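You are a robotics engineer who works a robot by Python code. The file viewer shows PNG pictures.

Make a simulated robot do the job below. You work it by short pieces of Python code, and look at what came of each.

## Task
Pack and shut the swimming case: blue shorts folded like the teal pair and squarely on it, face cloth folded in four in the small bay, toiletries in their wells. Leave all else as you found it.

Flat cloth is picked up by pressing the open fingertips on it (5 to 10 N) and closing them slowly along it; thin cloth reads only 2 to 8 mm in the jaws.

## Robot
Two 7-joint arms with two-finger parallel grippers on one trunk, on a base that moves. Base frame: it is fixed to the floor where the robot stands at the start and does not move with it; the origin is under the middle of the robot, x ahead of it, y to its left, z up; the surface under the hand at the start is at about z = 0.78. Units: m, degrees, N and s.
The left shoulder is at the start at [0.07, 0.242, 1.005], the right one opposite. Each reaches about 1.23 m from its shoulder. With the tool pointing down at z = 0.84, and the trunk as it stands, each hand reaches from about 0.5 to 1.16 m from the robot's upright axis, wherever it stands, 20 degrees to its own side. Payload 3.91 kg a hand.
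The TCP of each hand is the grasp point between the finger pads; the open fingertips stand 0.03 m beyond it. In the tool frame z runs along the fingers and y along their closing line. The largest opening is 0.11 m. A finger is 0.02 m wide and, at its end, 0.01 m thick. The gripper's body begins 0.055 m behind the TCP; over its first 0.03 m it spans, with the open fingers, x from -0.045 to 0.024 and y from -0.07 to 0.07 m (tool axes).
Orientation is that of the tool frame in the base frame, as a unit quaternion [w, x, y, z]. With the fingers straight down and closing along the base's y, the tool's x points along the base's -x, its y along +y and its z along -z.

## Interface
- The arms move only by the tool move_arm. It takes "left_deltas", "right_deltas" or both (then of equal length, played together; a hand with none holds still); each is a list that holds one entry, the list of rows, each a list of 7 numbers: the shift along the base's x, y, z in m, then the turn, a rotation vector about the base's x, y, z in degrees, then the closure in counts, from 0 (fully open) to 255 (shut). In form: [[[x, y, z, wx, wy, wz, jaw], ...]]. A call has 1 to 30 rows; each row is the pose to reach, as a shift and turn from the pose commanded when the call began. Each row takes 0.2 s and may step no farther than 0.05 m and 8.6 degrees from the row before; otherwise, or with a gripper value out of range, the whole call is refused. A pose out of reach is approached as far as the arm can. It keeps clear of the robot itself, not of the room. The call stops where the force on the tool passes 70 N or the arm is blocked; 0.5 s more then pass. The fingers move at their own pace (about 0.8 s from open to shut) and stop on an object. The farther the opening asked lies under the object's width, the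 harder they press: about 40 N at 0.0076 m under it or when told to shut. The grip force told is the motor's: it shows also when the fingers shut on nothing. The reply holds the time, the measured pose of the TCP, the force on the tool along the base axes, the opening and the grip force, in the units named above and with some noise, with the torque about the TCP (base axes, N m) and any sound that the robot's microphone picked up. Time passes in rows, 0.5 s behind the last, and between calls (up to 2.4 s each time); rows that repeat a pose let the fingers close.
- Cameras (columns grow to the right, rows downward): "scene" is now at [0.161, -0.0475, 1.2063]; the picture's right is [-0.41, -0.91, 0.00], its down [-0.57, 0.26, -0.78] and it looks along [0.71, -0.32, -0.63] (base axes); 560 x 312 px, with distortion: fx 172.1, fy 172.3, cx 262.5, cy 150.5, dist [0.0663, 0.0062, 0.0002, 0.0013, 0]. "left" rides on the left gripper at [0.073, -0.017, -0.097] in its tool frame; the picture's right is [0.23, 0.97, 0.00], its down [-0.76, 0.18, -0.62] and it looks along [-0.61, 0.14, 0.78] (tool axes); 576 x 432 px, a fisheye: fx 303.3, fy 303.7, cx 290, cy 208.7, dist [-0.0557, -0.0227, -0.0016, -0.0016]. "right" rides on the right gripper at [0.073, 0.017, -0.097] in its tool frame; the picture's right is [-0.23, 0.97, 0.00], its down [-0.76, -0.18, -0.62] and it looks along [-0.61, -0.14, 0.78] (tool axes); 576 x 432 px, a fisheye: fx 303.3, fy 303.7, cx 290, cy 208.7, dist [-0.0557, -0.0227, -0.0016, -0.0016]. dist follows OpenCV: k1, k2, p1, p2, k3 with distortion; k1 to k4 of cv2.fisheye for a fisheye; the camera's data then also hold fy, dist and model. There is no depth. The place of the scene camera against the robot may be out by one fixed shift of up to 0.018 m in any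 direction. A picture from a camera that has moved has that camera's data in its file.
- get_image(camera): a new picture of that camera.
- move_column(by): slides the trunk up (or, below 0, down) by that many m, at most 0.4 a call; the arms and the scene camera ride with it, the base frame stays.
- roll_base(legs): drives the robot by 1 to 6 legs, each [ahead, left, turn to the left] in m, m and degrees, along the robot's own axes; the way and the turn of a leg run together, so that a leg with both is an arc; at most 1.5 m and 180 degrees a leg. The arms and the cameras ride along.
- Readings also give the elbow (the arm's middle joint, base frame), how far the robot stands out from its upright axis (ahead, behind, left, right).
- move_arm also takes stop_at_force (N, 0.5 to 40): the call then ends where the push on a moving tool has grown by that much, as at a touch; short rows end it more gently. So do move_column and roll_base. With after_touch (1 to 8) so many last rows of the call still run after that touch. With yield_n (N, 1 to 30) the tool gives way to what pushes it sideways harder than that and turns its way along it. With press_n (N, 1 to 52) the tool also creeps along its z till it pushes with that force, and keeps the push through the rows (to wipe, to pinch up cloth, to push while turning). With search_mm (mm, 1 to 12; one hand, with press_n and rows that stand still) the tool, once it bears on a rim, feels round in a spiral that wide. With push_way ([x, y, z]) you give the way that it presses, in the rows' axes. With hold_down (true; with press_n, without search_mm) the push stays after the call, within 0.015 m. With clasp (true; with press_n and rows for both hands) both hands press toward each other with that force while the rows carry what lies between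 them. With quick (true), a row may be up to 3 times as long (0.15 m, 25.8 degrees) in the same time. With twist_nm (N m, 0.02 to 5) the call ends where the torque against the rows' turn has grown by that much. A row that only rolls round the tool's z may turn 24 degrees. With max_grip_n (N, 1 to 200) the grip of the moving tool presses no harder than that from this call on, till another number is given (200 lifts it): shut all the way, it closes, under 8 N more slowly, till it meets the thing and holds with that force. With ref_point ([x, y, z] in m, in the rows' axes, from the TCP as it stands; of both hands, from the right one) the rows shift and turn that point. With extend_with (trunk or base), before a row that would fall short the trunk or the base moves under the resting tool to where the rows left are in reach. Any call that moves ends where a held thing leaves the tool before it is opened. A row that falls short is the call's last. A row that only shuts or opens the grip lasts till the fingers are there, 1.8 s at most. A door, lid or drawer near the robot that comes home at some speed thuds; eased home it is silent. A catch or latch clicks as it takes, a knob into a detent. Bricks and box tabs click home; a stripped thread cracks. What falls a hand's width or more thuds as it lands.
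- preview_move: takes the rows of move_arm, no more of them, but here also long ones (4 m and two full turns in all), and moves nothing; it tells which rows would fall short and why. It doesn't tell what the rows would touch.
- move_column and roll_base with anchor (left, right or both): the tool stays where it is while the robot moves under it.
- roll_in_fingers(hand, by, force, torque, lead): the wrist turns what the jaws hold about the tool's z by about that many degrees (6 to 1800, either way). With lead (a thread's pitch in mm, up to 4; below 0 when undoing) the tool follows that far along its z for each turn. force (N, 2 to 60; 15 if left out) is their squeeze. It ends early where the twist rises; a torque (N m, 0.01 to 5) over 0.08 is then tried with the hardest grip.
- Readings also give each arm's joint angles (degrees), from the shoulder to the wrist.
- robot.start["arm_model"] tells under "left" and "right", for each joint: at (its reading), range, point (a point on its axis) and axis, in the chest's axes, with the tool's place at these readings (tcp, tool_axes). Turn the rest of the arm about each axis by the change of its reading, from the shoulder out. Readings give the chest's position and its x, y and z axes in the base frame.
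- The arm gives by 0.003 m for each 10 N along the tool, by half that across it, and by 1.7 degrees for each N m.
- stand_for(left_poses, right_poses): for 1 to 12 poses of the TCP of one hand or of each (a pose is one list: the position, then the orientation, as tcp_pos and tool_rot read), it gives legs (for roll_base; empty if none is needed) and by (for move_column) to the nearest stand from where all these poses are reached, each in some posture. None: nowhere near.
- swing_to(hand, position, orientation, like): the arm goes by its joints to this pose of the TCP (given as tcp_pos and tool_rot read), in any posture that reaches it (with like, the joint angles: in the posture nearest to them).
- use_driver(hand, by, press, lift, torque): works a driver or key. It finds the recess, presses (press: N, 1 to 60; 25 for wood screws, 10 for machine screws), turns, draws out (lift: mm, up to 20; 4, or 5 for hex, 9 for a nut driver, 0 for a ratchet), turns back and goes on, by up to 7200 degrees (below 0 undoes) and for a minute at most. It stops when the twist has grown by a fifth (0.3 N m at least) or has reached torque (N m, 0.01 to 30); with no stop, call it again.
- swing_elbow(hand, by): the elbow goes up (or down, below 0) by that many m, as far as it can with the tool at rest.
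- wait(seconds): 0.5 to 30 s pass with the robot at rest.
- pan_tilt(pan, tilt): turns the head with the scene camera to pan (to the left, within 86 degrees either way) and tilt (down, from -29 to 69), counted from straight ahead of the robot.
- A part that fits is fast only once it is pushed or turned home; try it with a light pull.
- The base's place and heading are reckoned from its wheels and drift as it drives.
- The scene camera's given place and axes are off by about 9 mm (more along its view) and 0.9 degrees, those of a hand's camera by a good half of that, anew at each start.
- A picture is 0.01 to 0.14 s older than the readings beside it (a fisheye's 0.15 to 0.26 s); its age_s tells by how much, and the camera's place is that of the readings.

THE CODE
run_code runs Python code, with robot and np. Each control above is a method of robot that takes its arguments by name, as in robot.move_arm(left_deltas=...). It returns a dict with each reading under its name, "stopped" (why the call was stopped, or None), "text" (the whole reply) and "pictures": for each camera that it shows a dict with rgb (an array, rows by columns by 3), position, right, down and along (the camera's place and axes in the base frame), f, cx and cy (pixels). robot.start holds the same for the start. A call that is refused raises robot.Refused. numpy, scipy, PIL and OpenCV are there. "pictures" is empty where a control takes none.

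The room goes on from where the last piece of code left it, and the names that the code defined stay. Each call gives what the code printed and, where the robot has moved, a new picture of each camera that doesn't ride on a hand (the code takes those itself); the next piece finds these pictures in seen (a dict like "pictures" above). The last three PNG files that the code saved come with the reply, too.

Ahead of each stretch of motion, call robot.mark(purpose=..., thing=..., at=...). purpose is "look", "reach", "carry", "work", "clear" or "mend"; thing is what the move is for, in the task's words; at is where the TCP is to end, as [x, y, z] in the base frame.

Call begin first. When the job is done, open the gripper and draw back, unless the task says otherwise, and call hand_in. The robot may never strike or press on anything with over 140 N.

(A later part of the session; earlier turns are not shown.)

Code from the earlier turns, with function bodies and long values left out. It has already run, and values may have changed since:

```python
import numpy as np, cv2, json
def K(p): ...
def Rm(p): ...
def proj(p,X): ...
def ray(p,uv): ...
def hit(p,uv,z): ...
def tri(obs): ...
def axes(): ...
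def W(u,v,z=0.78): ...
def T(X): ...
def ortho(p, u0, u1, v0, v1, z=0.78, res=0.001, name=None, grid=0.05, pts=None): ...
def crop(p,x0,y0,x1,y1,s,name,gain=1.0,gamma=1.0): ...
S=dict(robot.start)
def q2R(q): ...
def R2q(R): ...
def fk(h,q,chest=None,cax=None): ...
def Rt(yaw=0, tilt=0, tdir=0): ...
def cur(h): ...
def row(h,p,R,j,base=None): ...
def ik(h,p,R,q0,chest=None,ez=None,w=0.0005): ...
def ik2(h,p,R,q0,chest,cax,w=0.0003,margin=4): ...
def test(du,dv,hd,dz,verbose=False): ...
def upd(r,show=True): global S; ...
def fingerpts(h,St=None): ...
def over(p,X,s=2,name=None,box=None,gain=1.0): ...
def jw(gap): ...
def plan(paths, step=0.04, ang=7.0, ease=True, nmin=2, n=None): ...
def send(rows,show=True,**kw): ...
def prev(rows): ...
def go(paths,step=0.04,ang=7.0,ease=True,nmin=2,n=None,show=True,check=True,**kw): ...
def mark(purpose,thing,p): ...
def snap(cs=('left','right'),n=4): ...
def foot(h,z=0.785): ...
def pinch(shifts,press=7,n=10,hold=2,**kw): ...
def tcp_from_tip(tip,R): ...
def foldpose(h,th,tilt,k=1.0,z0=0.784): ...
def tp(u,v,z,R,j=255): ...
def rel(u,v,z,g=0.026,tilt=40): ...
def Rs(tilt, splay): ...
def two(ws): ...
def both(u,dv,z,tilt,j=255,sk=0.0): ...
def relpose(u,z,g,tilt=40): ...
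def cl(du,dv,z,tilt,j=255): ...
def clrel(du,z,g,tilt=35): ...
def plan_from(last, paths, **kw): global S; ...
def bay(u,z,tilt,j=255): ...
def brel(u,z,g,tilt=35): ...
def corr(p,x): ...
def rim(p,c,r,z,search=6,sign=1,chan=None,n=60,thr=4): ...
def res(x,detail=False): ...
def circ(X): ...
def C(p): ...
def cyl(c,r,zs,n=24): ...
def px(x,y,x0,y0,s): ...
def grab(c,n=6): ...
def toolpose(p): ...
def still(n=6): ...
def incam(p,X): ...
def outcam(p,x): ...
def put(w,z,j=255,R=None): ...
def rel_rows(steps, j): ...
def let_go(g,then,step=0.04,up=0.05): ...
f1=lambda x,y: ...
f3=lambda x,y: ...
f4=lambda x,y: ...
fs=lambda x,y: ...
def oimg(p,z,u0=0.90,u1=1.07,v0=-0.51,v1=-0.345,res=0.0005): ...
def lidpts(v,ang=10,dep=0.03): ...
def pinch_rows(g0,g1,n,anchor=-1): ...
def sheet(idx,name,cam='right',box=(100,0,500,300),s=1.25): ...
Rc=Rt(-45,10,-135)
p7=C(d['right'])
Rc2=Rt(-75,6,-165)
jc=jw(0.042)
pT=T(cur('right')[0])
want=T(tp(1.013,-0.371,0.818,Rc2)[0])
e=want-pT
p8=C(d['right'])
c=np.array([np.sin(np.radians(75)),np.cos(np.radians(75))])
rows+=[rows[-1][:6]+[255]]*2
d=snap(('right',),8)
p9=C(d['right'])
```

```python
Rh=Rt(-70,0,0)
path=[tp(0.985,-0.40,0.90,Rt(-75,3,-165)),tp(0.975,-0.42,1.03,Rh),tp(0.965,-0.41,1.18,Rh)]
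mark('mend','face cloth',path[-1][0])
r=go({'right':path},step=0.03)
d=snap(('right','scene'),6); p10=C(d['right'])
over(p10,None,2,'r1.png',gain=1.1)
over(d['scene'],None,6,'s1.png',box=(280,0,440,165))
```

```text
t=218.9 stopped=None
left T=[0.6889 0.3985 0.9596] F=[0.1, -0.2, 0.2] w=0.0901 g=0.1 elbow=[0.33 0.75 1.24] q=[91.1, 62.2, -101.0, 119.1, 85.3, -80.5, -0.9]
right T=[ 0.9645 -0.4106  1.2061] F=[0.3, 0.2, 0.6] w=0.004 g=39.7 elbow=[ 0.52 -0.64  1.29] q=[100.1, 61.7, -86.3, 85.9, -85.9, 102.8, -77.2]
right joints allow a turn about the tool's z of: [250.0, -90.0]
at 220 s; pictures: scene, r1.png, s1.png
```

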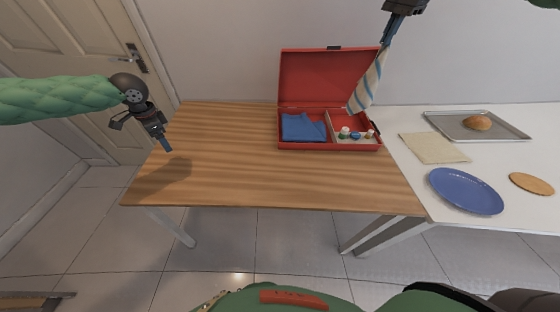

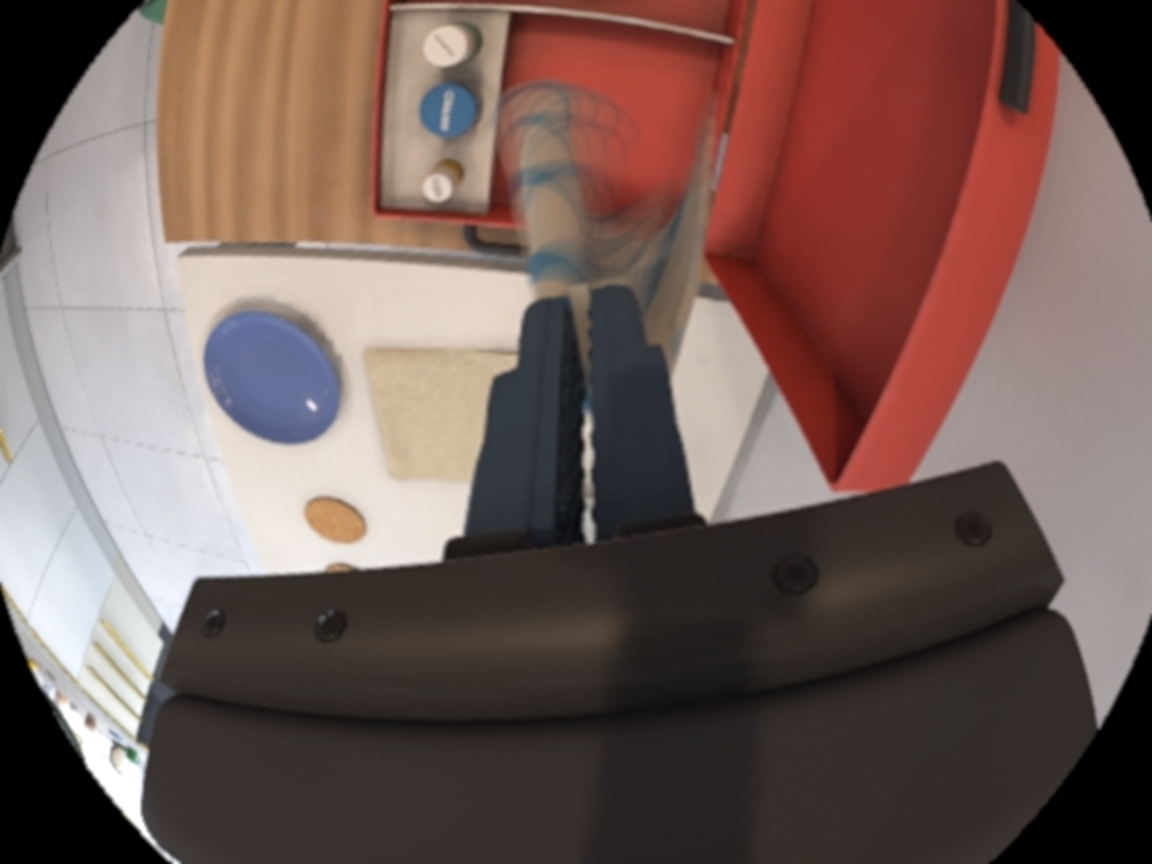

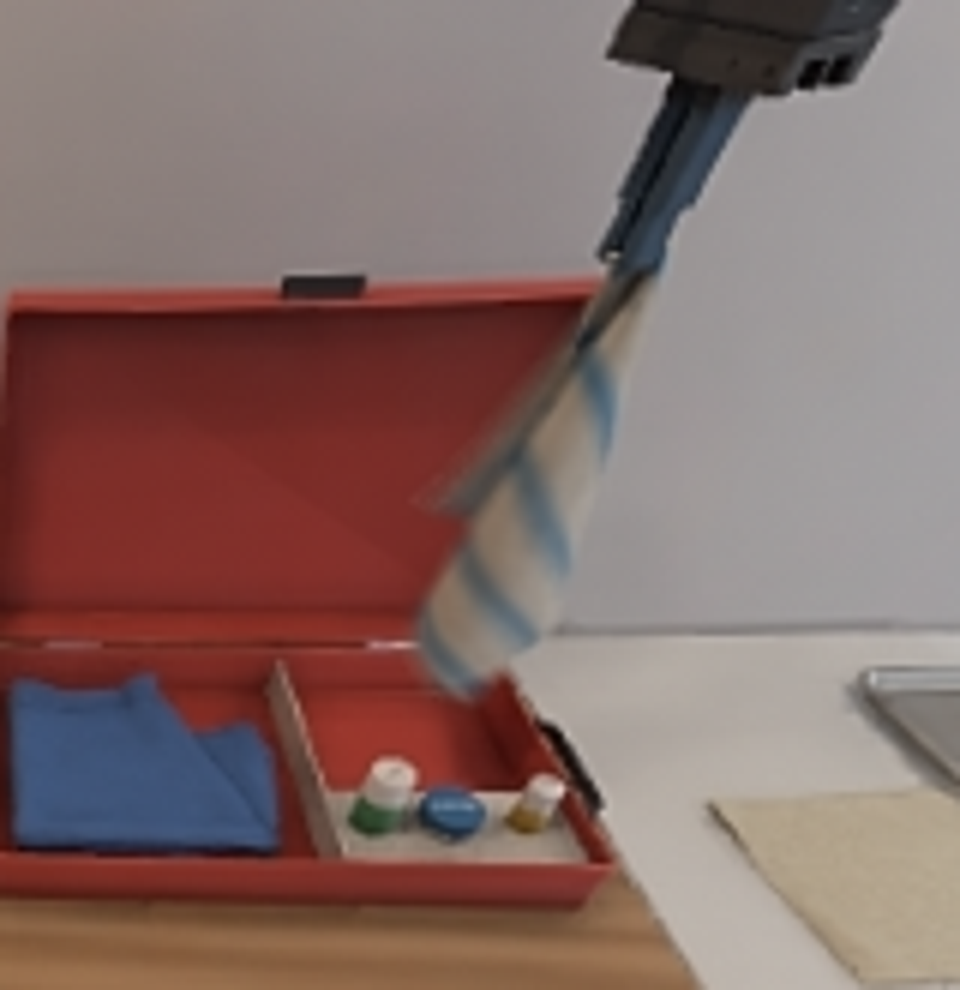

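```python
d=snap(('right','scene'),2); p11=C(d['right'])
over(p11,None,5,'r1.png',box=(220,10,400,200),gain=1.2)
over(d['scene'],None,8,'s1.png',box=(320,20,420,135))
pl=grab('left',2); over(pl,None,2,'l1.png')
```

```text
at 223 s; pictures: r1.png, s1.png, l1.png
```

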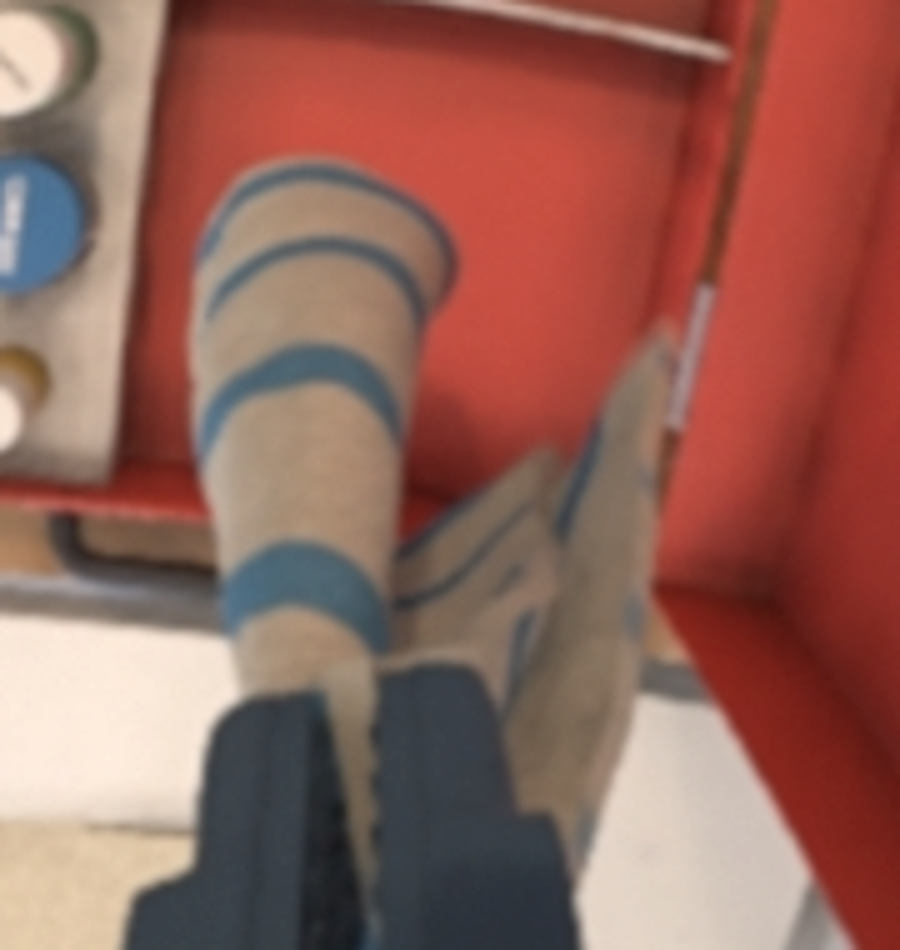

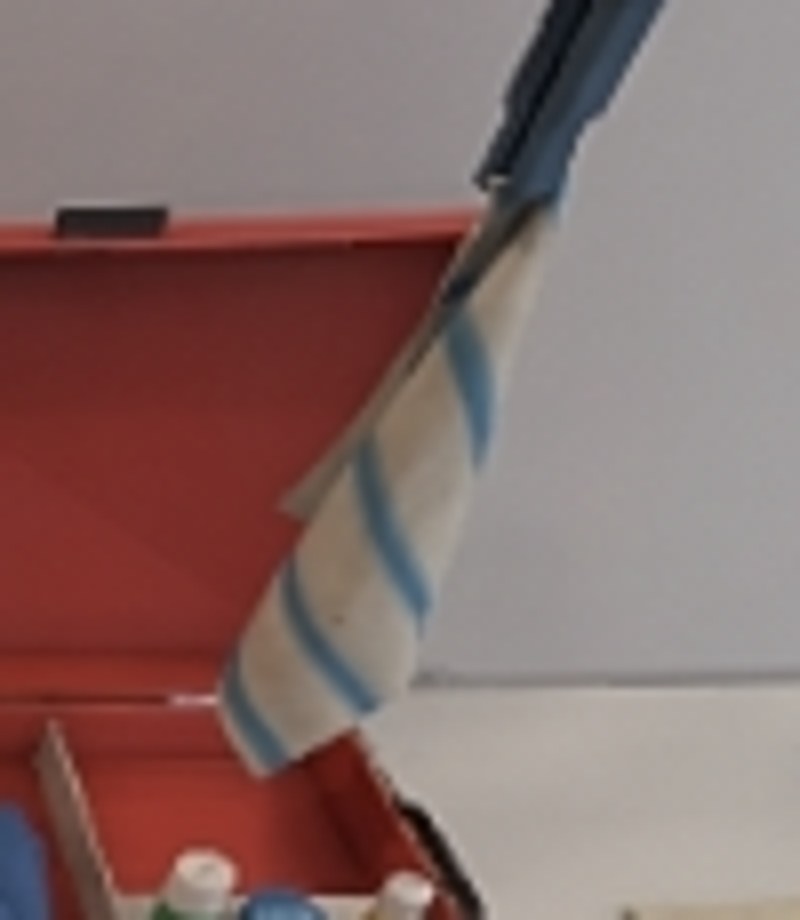

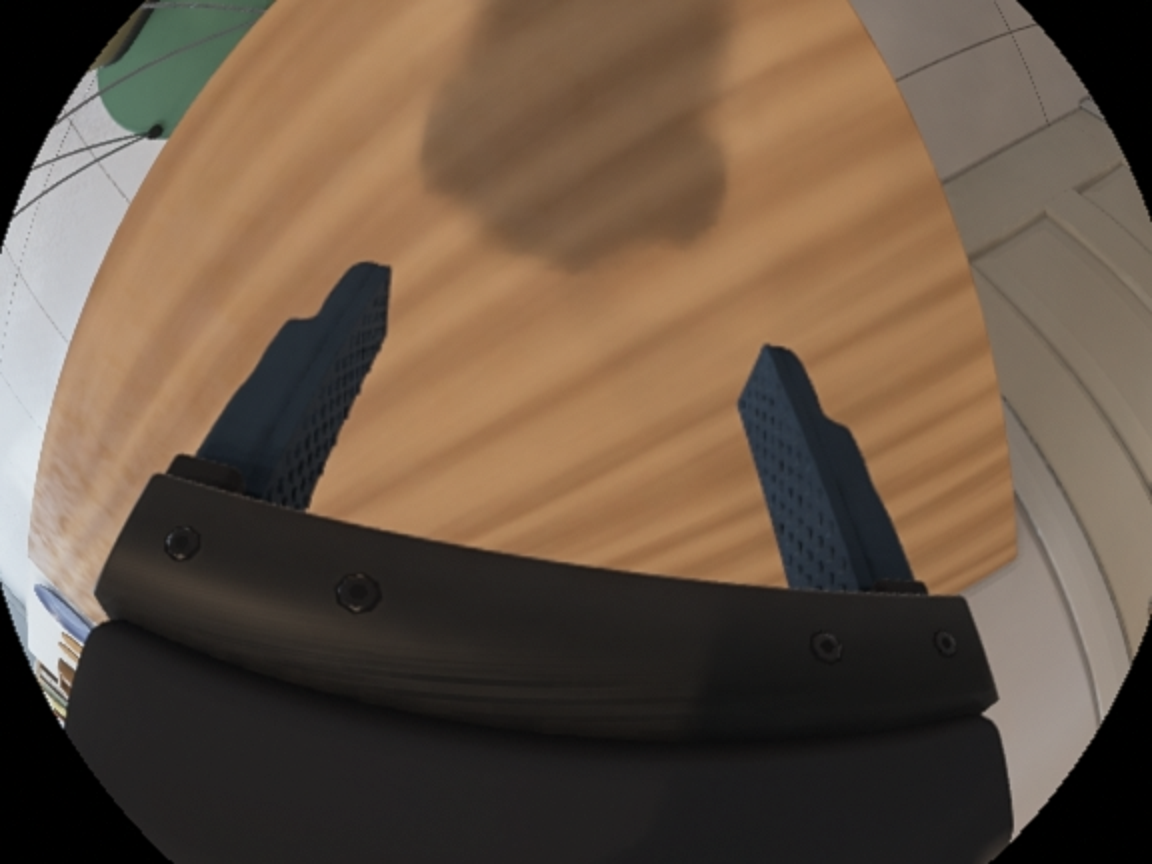

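```python
ps=d['scene']
B,res=tri([(p11,(352.5,73.5)),(ps,(354.6,83.0))]); print('B',T(B),res)
Cc,res=tri([(p11,(329.5,98.5)),(ps,(352,116))]); print('C?',T(Cc),res)
tipsR=foot('right')[[0,1,3,4]].mean(0); print('tips',tipsR, 'offset',T(B)-tipsR-np.array([0.008,0.008,0]), np.linalg.norm(T(B)-tipsR))
# ray of B from the hand camera at various heights
for z in (0.93,0.95,0.97,0.99): print(z,T(hit(p11,[(352.5,73.5)],z)[0])-tipsR, np.linalg.norm(T(hit(p11,[(352.5,73.5)],z)[0])-tipsR))
RLg=Rt(90,65,-90)
pathR=[tp(0.93,-0.22,1.19,Rt(-75)),tp(0.68,0.02,1.17,Rt(-85))]
pathL=[tp(0.72,0.34,0.96,Rt(40,25,-90),jw(0.07)),tp(0.755,0.22,1.0,RLg,jw(0.06))]
rows=plan({'right':pathR,'left':pathL},step=0.03)
print(len(rows['right'])); print(prev(rows))
```

```text
B [ 1.0237 -0.3898  1.0164] [0.0036, 0.0036]
C? [ 1.0413 -0.4704  0.8185] [0.0118, 0.0118]
tips [ 0.9643 -0.4105  1.1761] offset [ 0.0514  0.0127 -0.1597] 0.171613762036311
0.93 [ 0.0774  0.0011 -0.2461] 0.25798379048874787
0.95 [ 0.0729  0.0049 -0.2261] 0.23760876742083684
0.97 [ 0.0684  0.0086 -0.2061] 0.21732267291169685
0.99 [ 0.0639  0.0124 -0.1861] 0.1971529598399358
30
every row is in reach
at 225 s; pictures: scene
```

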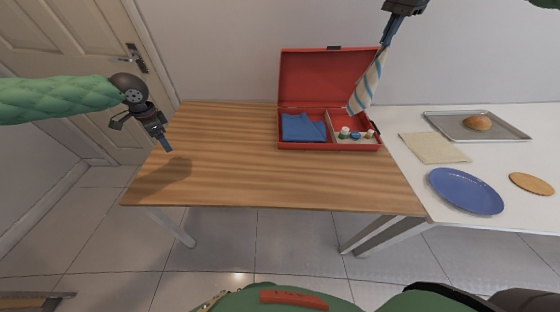

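```python
pathR=[tp(0.92,-0.22,1.195,Rt(-75)),tp(0.68,0.02,1.17,Rt(-85))]
pathL=[tp(0.72,0.32,0.97,Rt(50,30,-90),jw(0.07)),tp(0.75,0.18,1.03,RLg,jw(0.06))]
mark('mend','face cloth',pathR[-1][0])
r=go({'right':pathR,'left':pathL},step=0.035)
```

```text
t=232.2 stopped=None
left T=[0.7492 0.2063 1.0437] F=[-0.2, 0.9, 0.1] w=0.0606 g=0.1 elbow=[0.38 0.72 1.19] q=[80.1, 55.8, -90.1, 111.0, 141.6, -45.0, 107.9]
right T=[0.681  0.0176 1.201 ] F=[0.1, 0.4, -0.6] w=0.004 g=39.6 elbow=[ 0.65 -0.48  1.33] q=[101.5, 39.4, -84.2, 122.5, -76.3, 96.2, -2.8]
left joints allow a turn about the tool's z of: [300.0, -80.0]
right joints allow a turn about the tool's z of: [180.0, -170.0]
at 232 s; pictures: scene
```

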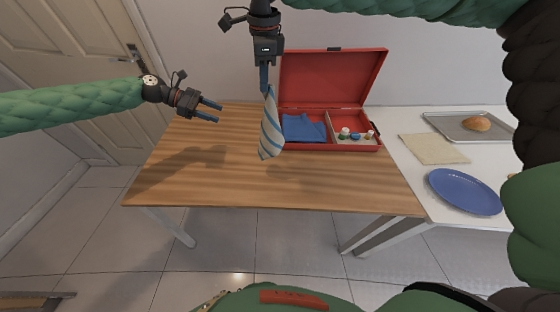

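```python
d=snap(('left','right','scene'),2); pL=d['left']; pR=C(d['right']); ps=d['scene']
over(pL,None,2,'l1.png',gain=1.2)
over(pR,None,2,'r1.png',gain=1.1)
c0=proj(ps,np.array([W(0.70,0.02,1.02)]))[0].astype(int); print(c0)
over(ps,None,6,'s1.png',box=(c0[0]-60,max(0,c0[1]-80),c0[0]+60,c0[1]+80))
```

```text
[265 128]
at 234 s; pictures: l1.png, r1.png, s1.png
```

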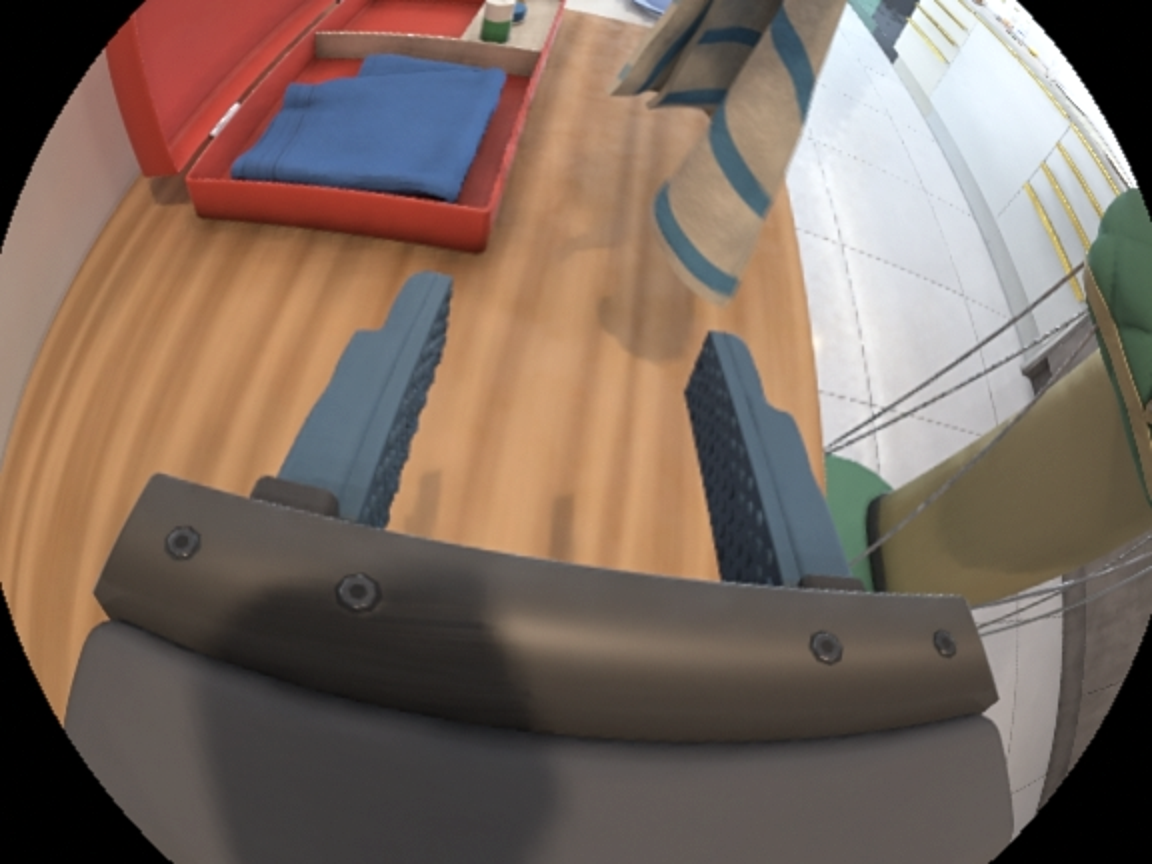

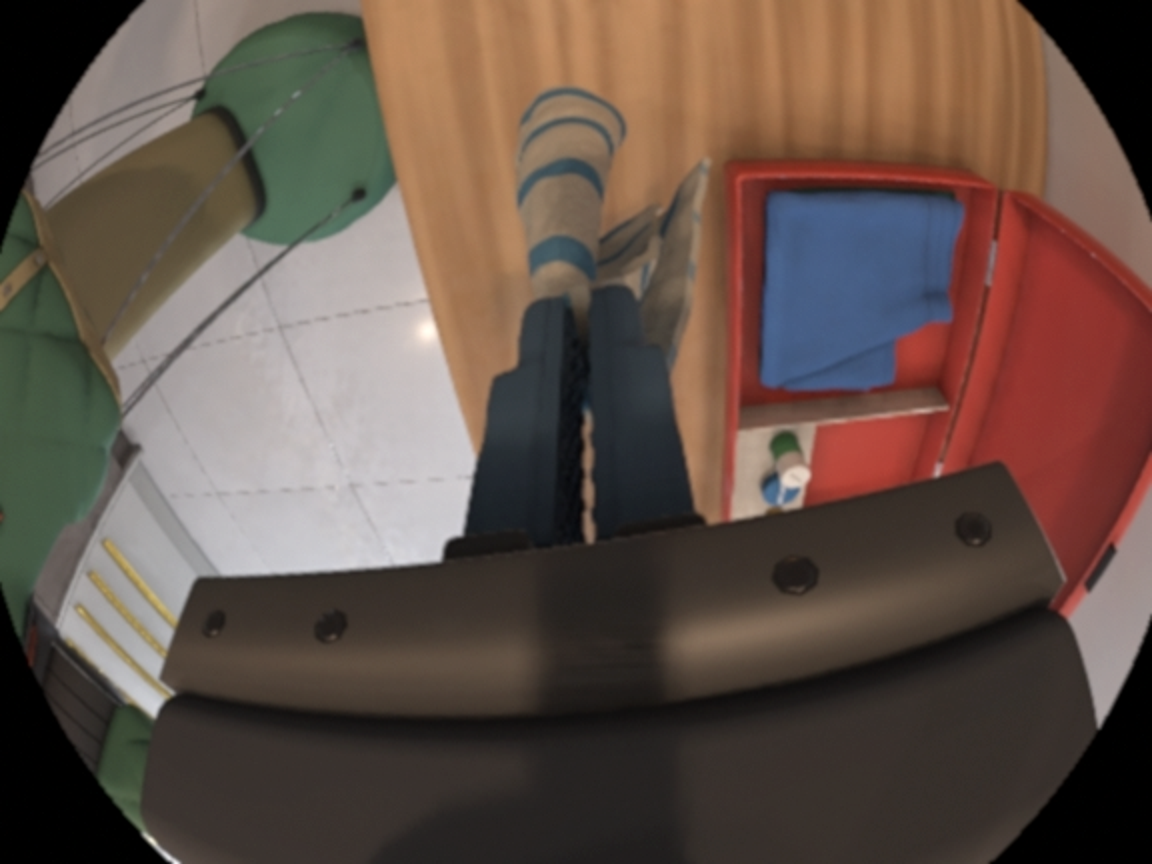

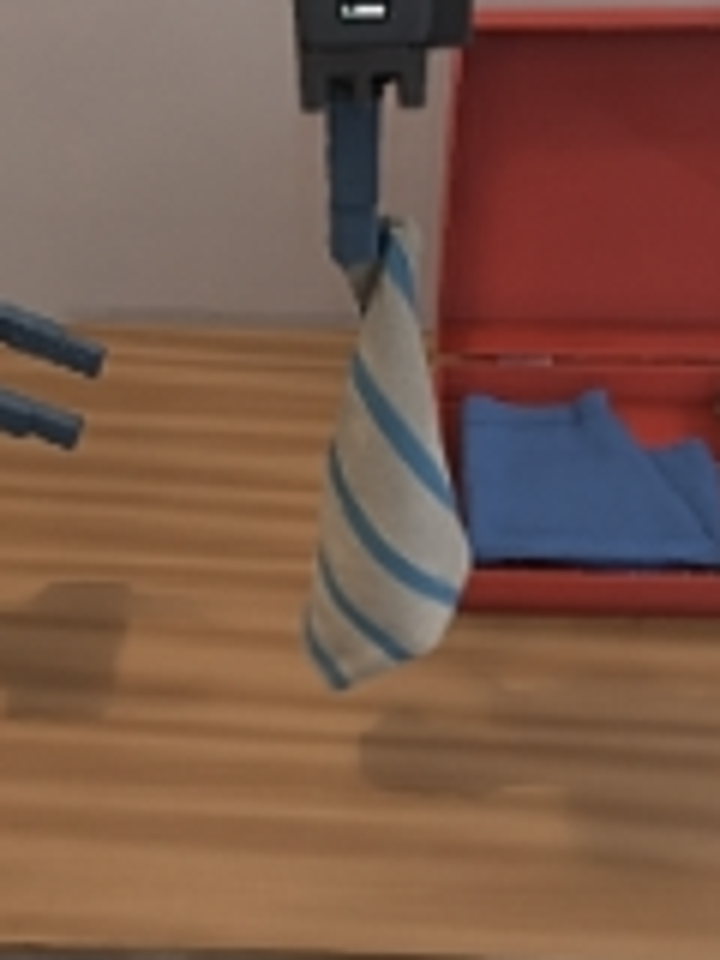

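```python
d=snap(('left','right'),3); pL=d['left']; pR=C(d['right'])
over(pL,None,7,'l1.png',box=(290,0,440,160),gain=1.5)
over(pR,None,8,'r1.png',box=(250,35,370,190),gain=1.3)
tipsR=foot('right')[[0,1,3,4]].mean(0)
for nm,a,b in [('B',(305,47),(353,79)),('tip2',(323,52),(329.5,102)),('bottom',(362,152),(283,44))]:
    X,res=tri([(pL,a),(pR,b)]); print(nm,T(X),res,T(X)-tipsR,np.linalg.norm(T(X)-tipsR))
```

```text
B [0.744  0.0094 0.9921] [0.0012, 0.0012] [ 0.0628 -0.0081 -0.1789] 0.18982004807955458
tip2 [ 0.7196 -0.022   0.9715] [0.0004, 0.0004] [ 0.0385 -0.0396 -0.1995] 0.20701554371196612
bottom [0.6645 0.0505 0.9081] [0.0124, 0.0124] [-0.0167  0.033  -0.2629] 0.2654708287636887
at 237 s; pictures: l1.png, r1.png
```

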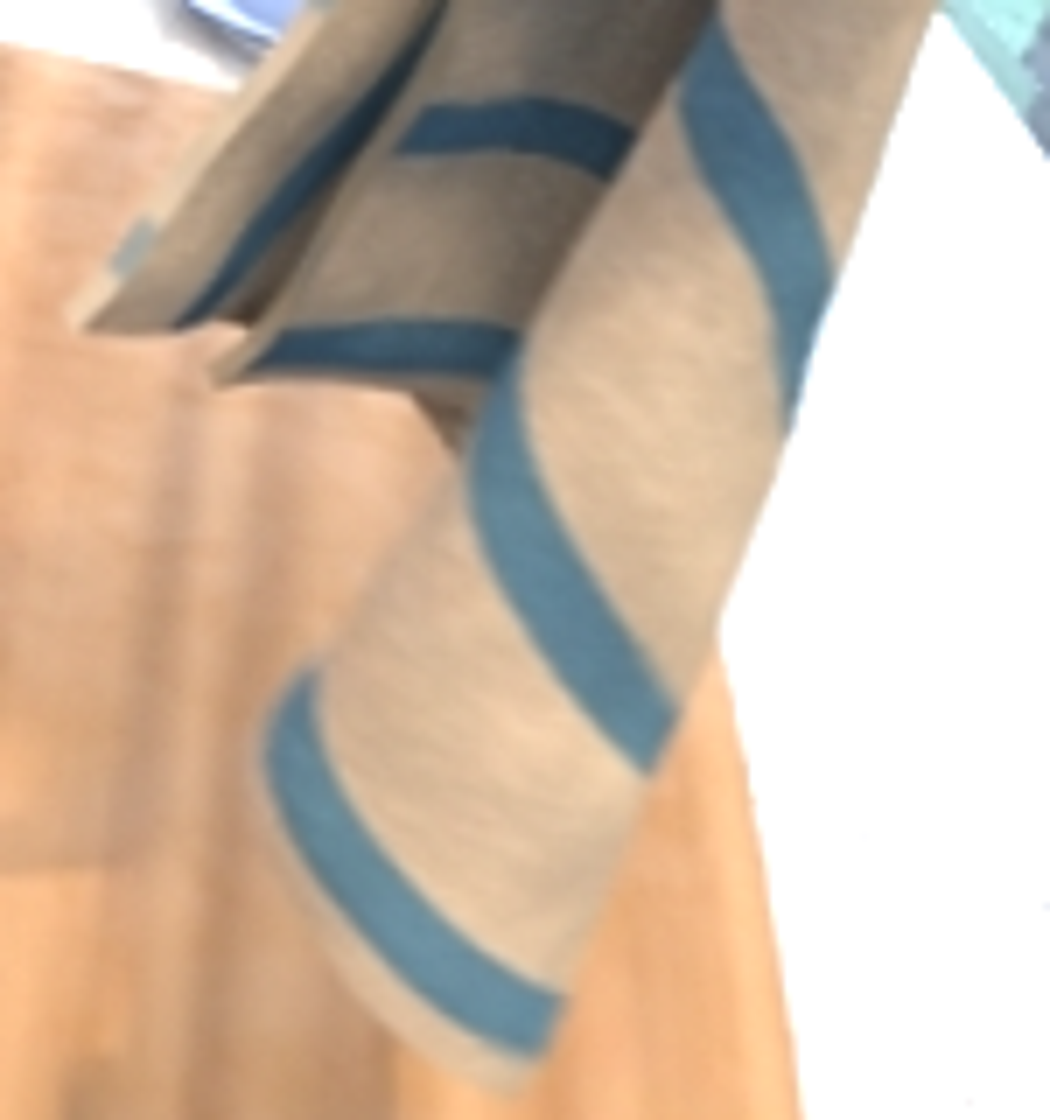

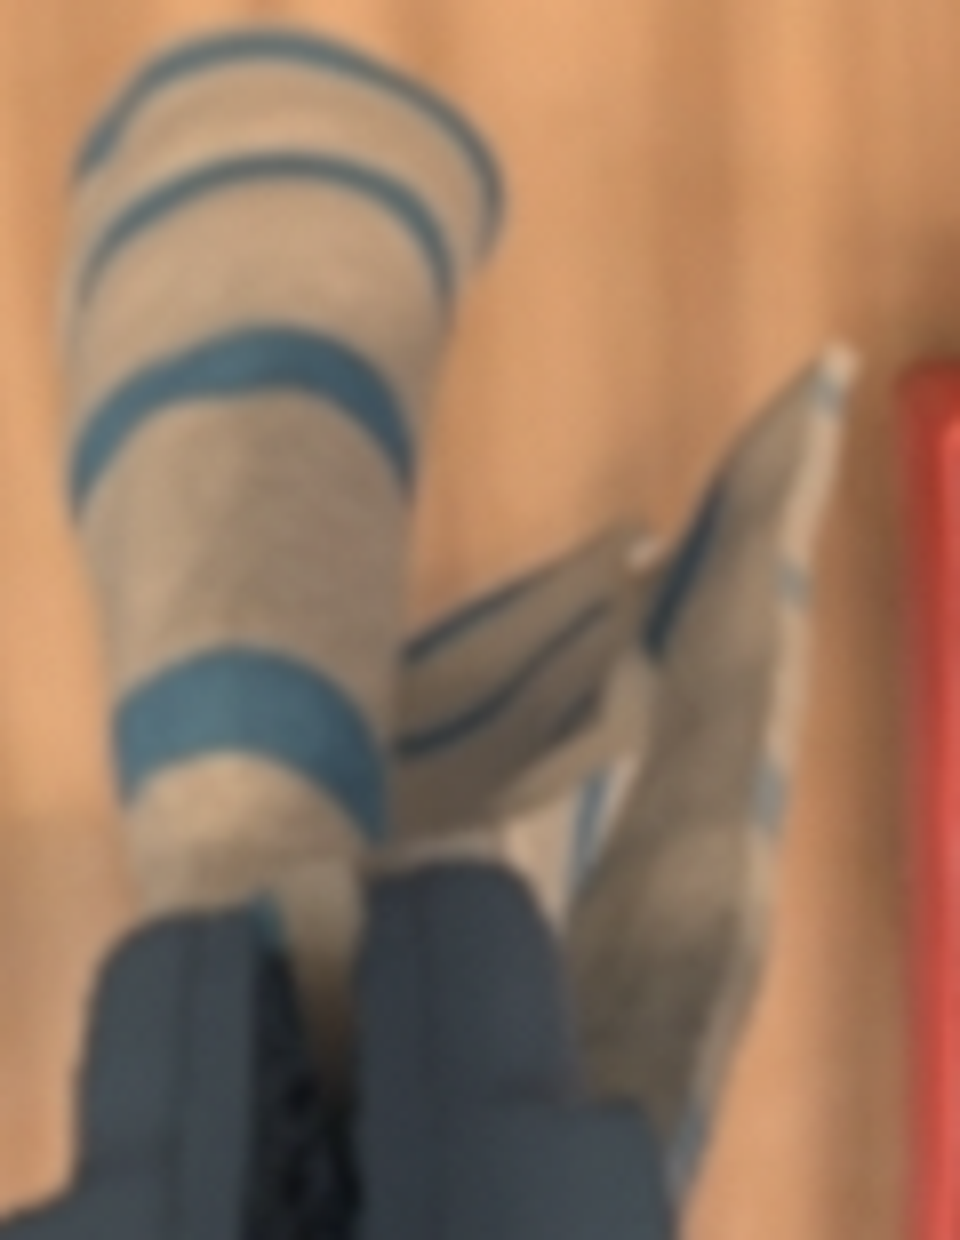

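```python
B,_=tri([(pL,(290+78/7-.5,322/7-.5)),(pR,(250+842/8-.5,35+355/8-.5))]); print('B',T(B),_)
Sx,_=tri([(pL,(290+180/7-.5,325/7-.5)),(pR,(250+712/8-.5,35+490/8-.5))]); print('stripe end',T(Sx),_,np.linalg.norm(Sx-B))
edgeR=np.array([(842,355),(815,480),(795,600),(780,750),(765,880),(735,1020),(690,1150)])/8+np.array([249.5,34.5])
tt=np.linspace(0,len(edgeR)-1,200); ec=np.c_[np.interp(tt,range(len(edgeR)),edgeR[:,0]),np.interp(tt,range(len(edgeR)),edgeR[:,1])]
E=[]
for q in [(150,245),(220,145),(275,70),(325,5)]:
    a=(289.5+q[0]/7,q[1]/7-.5)
    best=min(((tri([(pL,a),(pR,tuple(e))])) for e in ec),key=lambda t:t[1][0]); print(np.round(T(best[0]),4),best[1]); E.append(best[0])
e1=T(E[2]-B); e1/=np.linalg.norm(e1); e2=T(Sx-B); e2-=e1*(e2@e1); e2/=np.linalg.norm(e2); nn=np.cross(e1,e2)
print('along AB (to A)',e1,'into cloth',e2,'normal',nn)
print('left tips',foot('left'))
```

```text
B [0.7471 0.009  0.992 ] [0.0001, 0.0001]
stripe end [ 0.7302 -0.012   0.9827] [0.0007, 0.0007] 0.028576804971123772
[ 0.7407 -0.0017  1.0021] [0.0007, 0.0007]
[0.7372 0.0083 1.0268] [0.0007, 0.0007]
[0.7342 0.0117 1.0422] [0.0007, 0.0007]
[0.7322 0.0184 1.0567] [0.0008, 0.0008]
along AB (to A) [-0.2497  0.0523  0.9669] into cloth [-0.6582 -0.7415 -0.1299] normal [ 0.7102 -0.6689  0.2196]
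left tips [[0.7793 0.1747 1.04  ]
 [0.7793 0.1831 1.0219]
 [0.7893 0.1746 1.04  ]
 [0.7187 0.175  1.0402]
 [0.7187 0.1834 1.022 ]
 [0.7087 0.175  1.0402]]
at 237 s; pictures: none, as the robot has not moved
```

```python
RLg=Rt(61,75,-119); ez=T(RLg.apply([0,0,1.])); print(ez)
G=T(B)+0.014*e1+0.022*e2; print(G)
jg=jw(0.036)
pre=G-0.05*ez
mark('mend','face cloth',tp(*G,RLg)[0])
r=go({'left':[tp(*(G-0.11*ez),Rt(68,72,-112),jw(0.045)),tp(*pre,RLg,jg)]},step=0.03)
d=snap(('left','right'),2); pL=d['left']; pR=C(d['right'])
over(pL,np.array([B,W(*G)]),2,'l1.png',gain=1.3)
over(pR,np.array([B,W(*G)]),5,'r1.png',box=(240,0,440,190),gain=1.3)
```

```text
[-0.4683 -0.8448 -0.2588]
[ 0.7292 -0.0066  1.0026]
t=239.9 stopped=None
left T=[0.7677 0.0628 1.0208] F=[0.5, -0.1, 0.6] w=0.0354 g=0.0 elbow=[0.5  0.59 1.08] q=[68.1, 34.9, -77.2, 96.0, 145.3, -69.0, 97.3]
right T=[0.6811 0.0164 1.1992] F=[0.2, 0.1, -0.5] w=0.004 g=40.6 elbow=[ 0.65 -0.48  1.34] q=[101.6, 39.4, -84.2, 122.6, -76.1, 96.3, -2.7]
left joints allow a turn about the tool's z of: [290.0, -90.0]
at 240 s; pictures: scene, l1.png, r1.png
```

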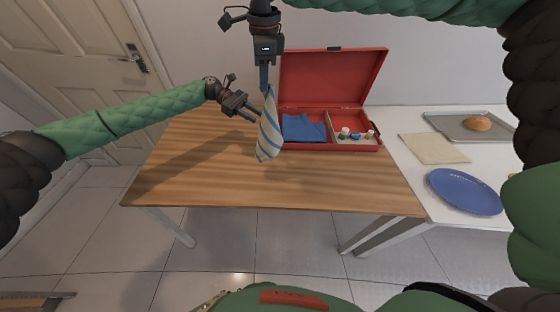

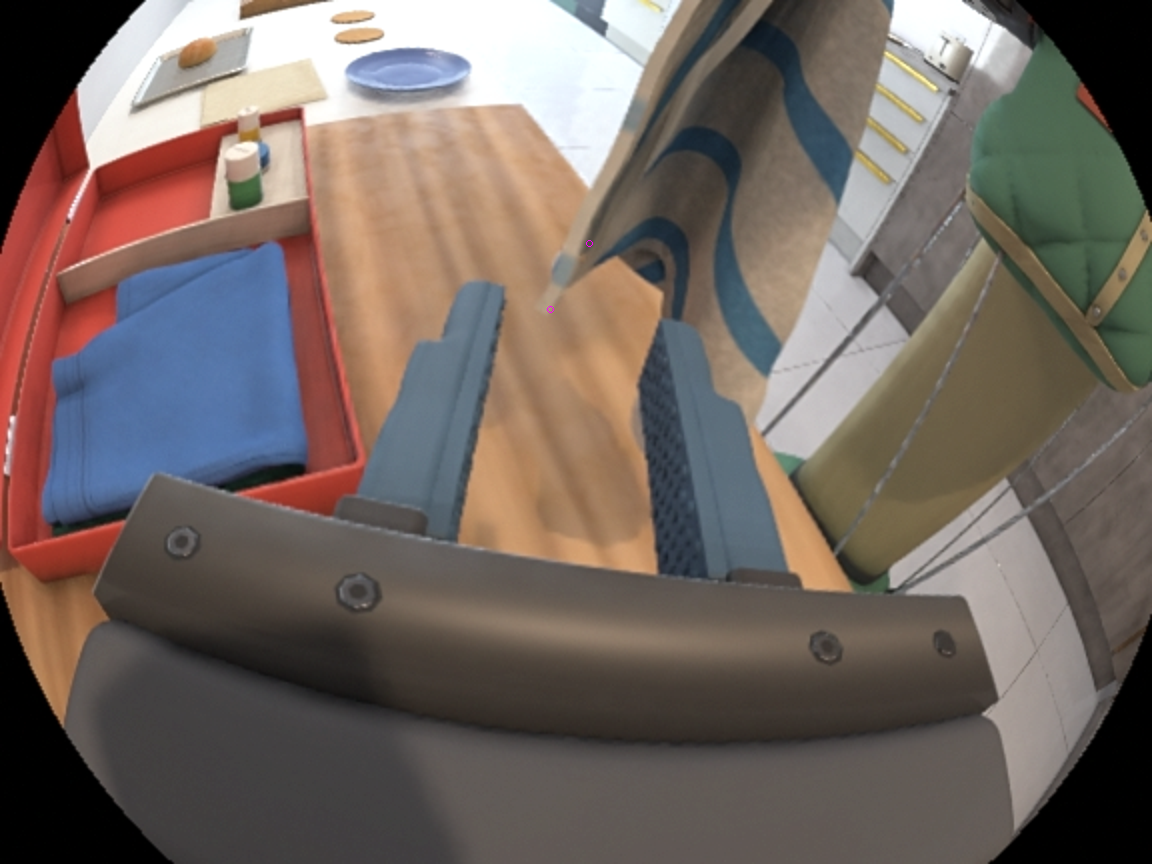

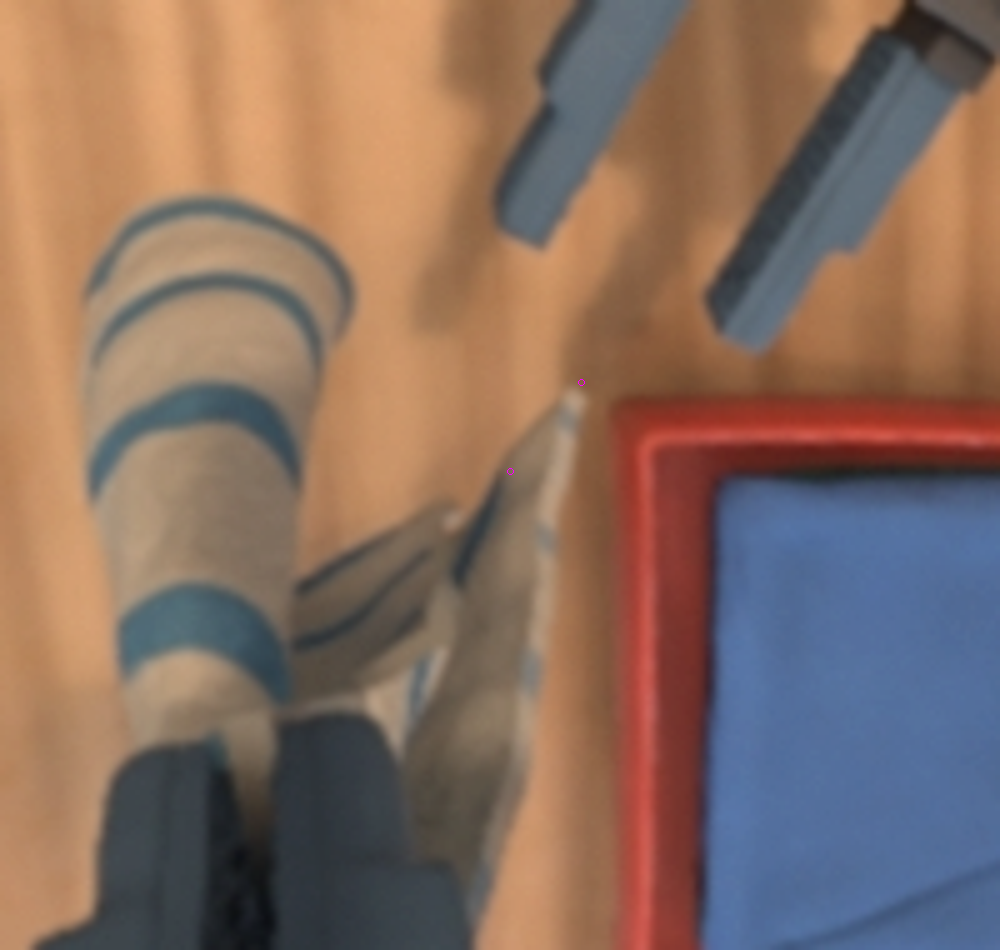

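```python
G2=G+0.003*ez+np.array([0,0,-0.002])
r=go({'left':[tp(*(G2-0.012*ez),RLg,jw(0.030)),tp(*G2,RLg,jw(0.022))]},step=0.015)
r=send({'left':[[0,0,0,0,0,0,255]]})
d=snap(('left','right'),2); pL=d['left']; pR=C(d['right'])
over(pL,None,2,'l1.png',gain=1.3)
over(pR,None,5,'r1.png',box=(240,0,440,190),gain=1.3)
```

```text
t=241.9 stopped=None
left T=[0.7425 0.0165 1.0083] F=[0.1, -0.3, 0.3] w=0.0221 g=0.2 elbow=[0.51 0.57 1.07] q=[66.8, 32.5, -78.2, 98.8, 143.0, -64.6, 99.1]
right T=[0.6811 0.0161 1.1992] F=[-0.5, 0.1, -0.2] w=0.004 g=39.8 elbow=[ 0.65 -0.48  1.34] q=[101.6, 39.4, -84.2, 122.6, -76.1, 96.3, -2.7]
left joints allow a turn about the tool's z of: [290.0, -90.0]
t=242.5 stopped=None
left T=[0.7412 0.017  1.0072] F=[-0.2, 0.1, 0.2] w=0.0027 g=40.3 elbow=[0.51 0.57 1.07] q=[66.8, 32.6, -78.1, 98.8, 143.0, -64.7, 99.1]
right T=[0.6811 0.0161 1.1992] F=[0.0, 0.2, -0.6] w=0.004 g=40.0 elbow=[ 0.65 -0.48  1.34] q=[101.6, 39.4, -84.2, 122.6, -76.1, 96.3, -2.7]
left joints allow a turn about the tool's z of: [290.0, -90.0]
at 243 s; pictures: scene, l1.png, r1.png
```

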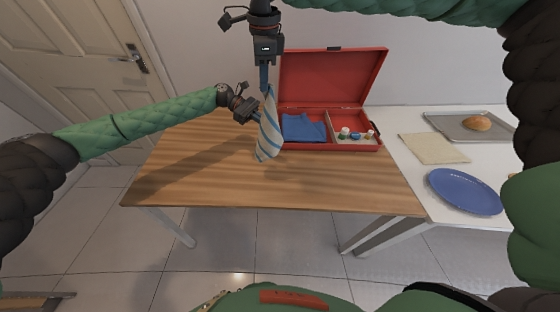

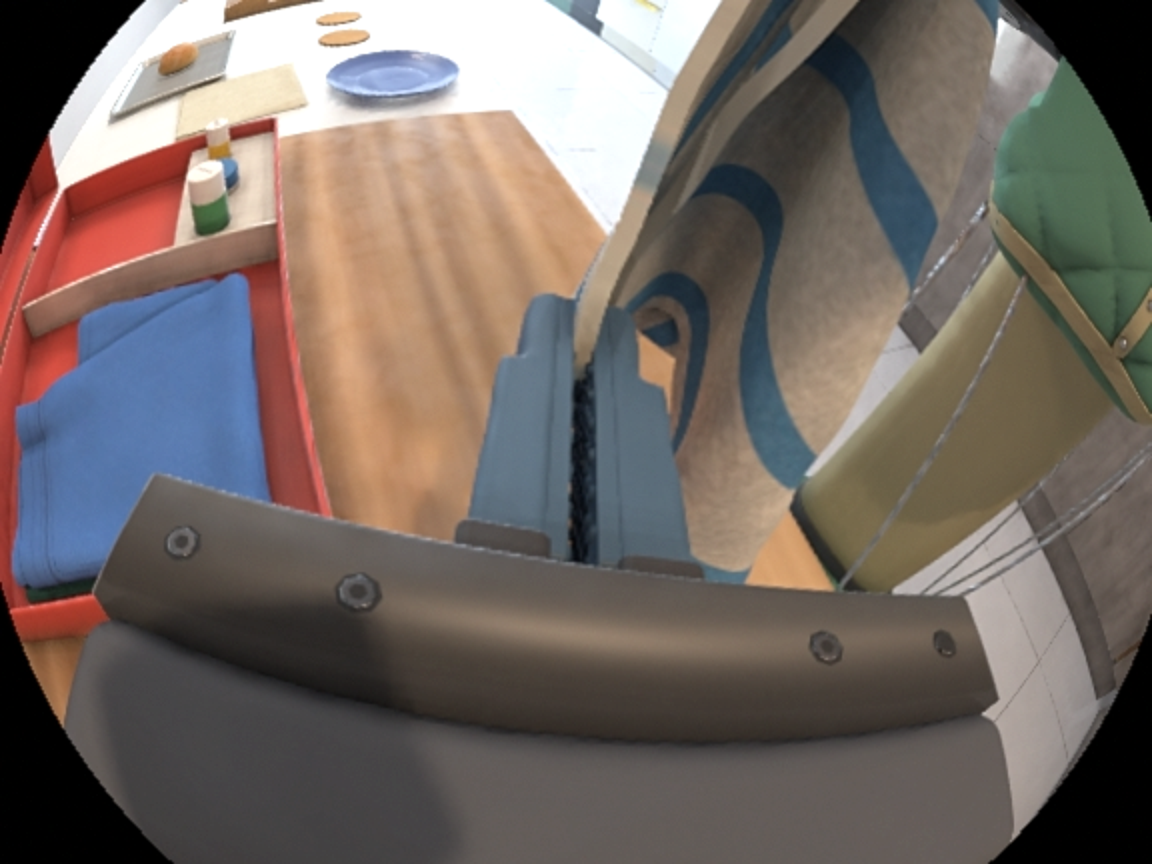

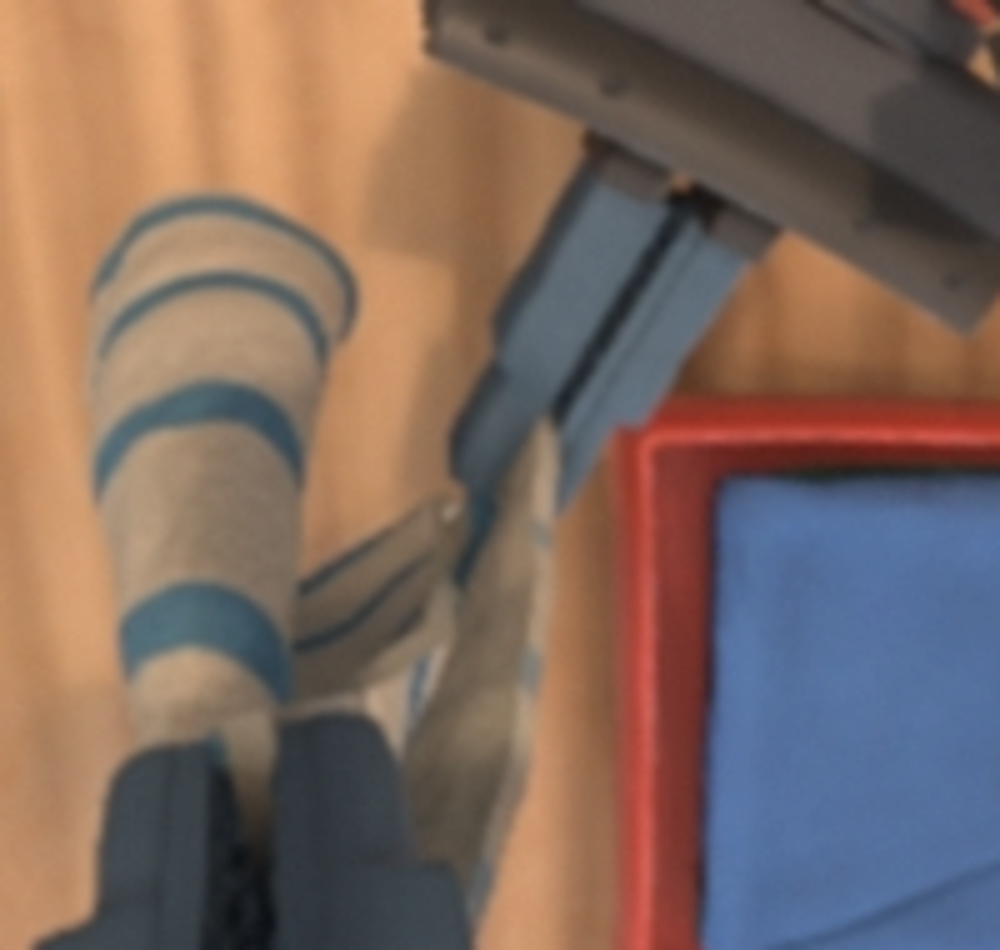

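```python
pathR=[tp(0.665,0.08,1.145,Rt(-55)),tp(0.64,0.16,1.095,Rt(-25)),tp(0.62,0.22,1.04,Rt(0))]
pathL=[tp(0.769,0.098,0.995,Rt(42,56,-138)),tp(0.806,0.177,1.005,Rt(20,29,-160)),tp(0.818,0.22,1.04,Rt(0))]
mark('mend','face cloth',pathR[-1][0])
r=go({'right':pathR,'left':pathL},step=0.025,ang=6)
```

```text
t=247.7 stopped=None
left T=[0.818  0.2201 1.0709] F=[0.8, -0.2, -0.4] w=0.0027 g=40.2 elbow=[0.51 0.62 1.25] q=[90.2, 38.8, -87.8, 105.0, 89.8, -91.8, 58.0]
right T=[0.6187 0.2225 1.0728] F=[0.0, 0.3, 0.7] w=0.004 g=40.4 elbow=[ 0.72 -0.27  1.26] q=[90.7, 16.2, -88.3, 115.5, -89.0, 91.2, -72.6]
left joints allow a turn about the tool's z of: [220.0, -110.0]
right joints allow a turn about the tool's z of: [240.0, -90.0]
at 248 s; pictures: scene
```

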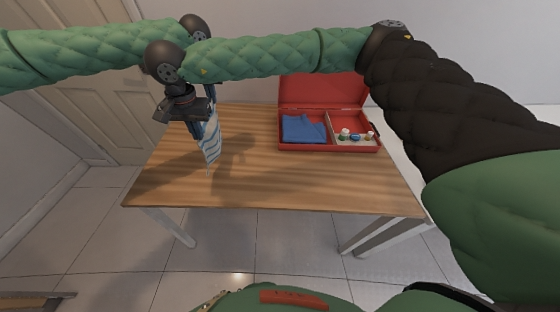

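```python
d=snap(('left','right','scene'),2); pL=d['left']; pR=C(d['right']); ps=d['scene']
over(pL,None,2,'l1.png',gain=1.2)
over(pR,None,2,'r1.png',gain=1.1)
c0=proj(ps,np.array([W(0.72,0.22,0.97)]))[0].astype(int); print(c0)
over(ps,None,6,'s1.png',box=(c0[0]-70,max(0,c0[1]-70),c0[0]+70,c0[1]+70))
```

```text
[213 134]
at 250 s; pictures: l1.png, r1.png, s1.png
```

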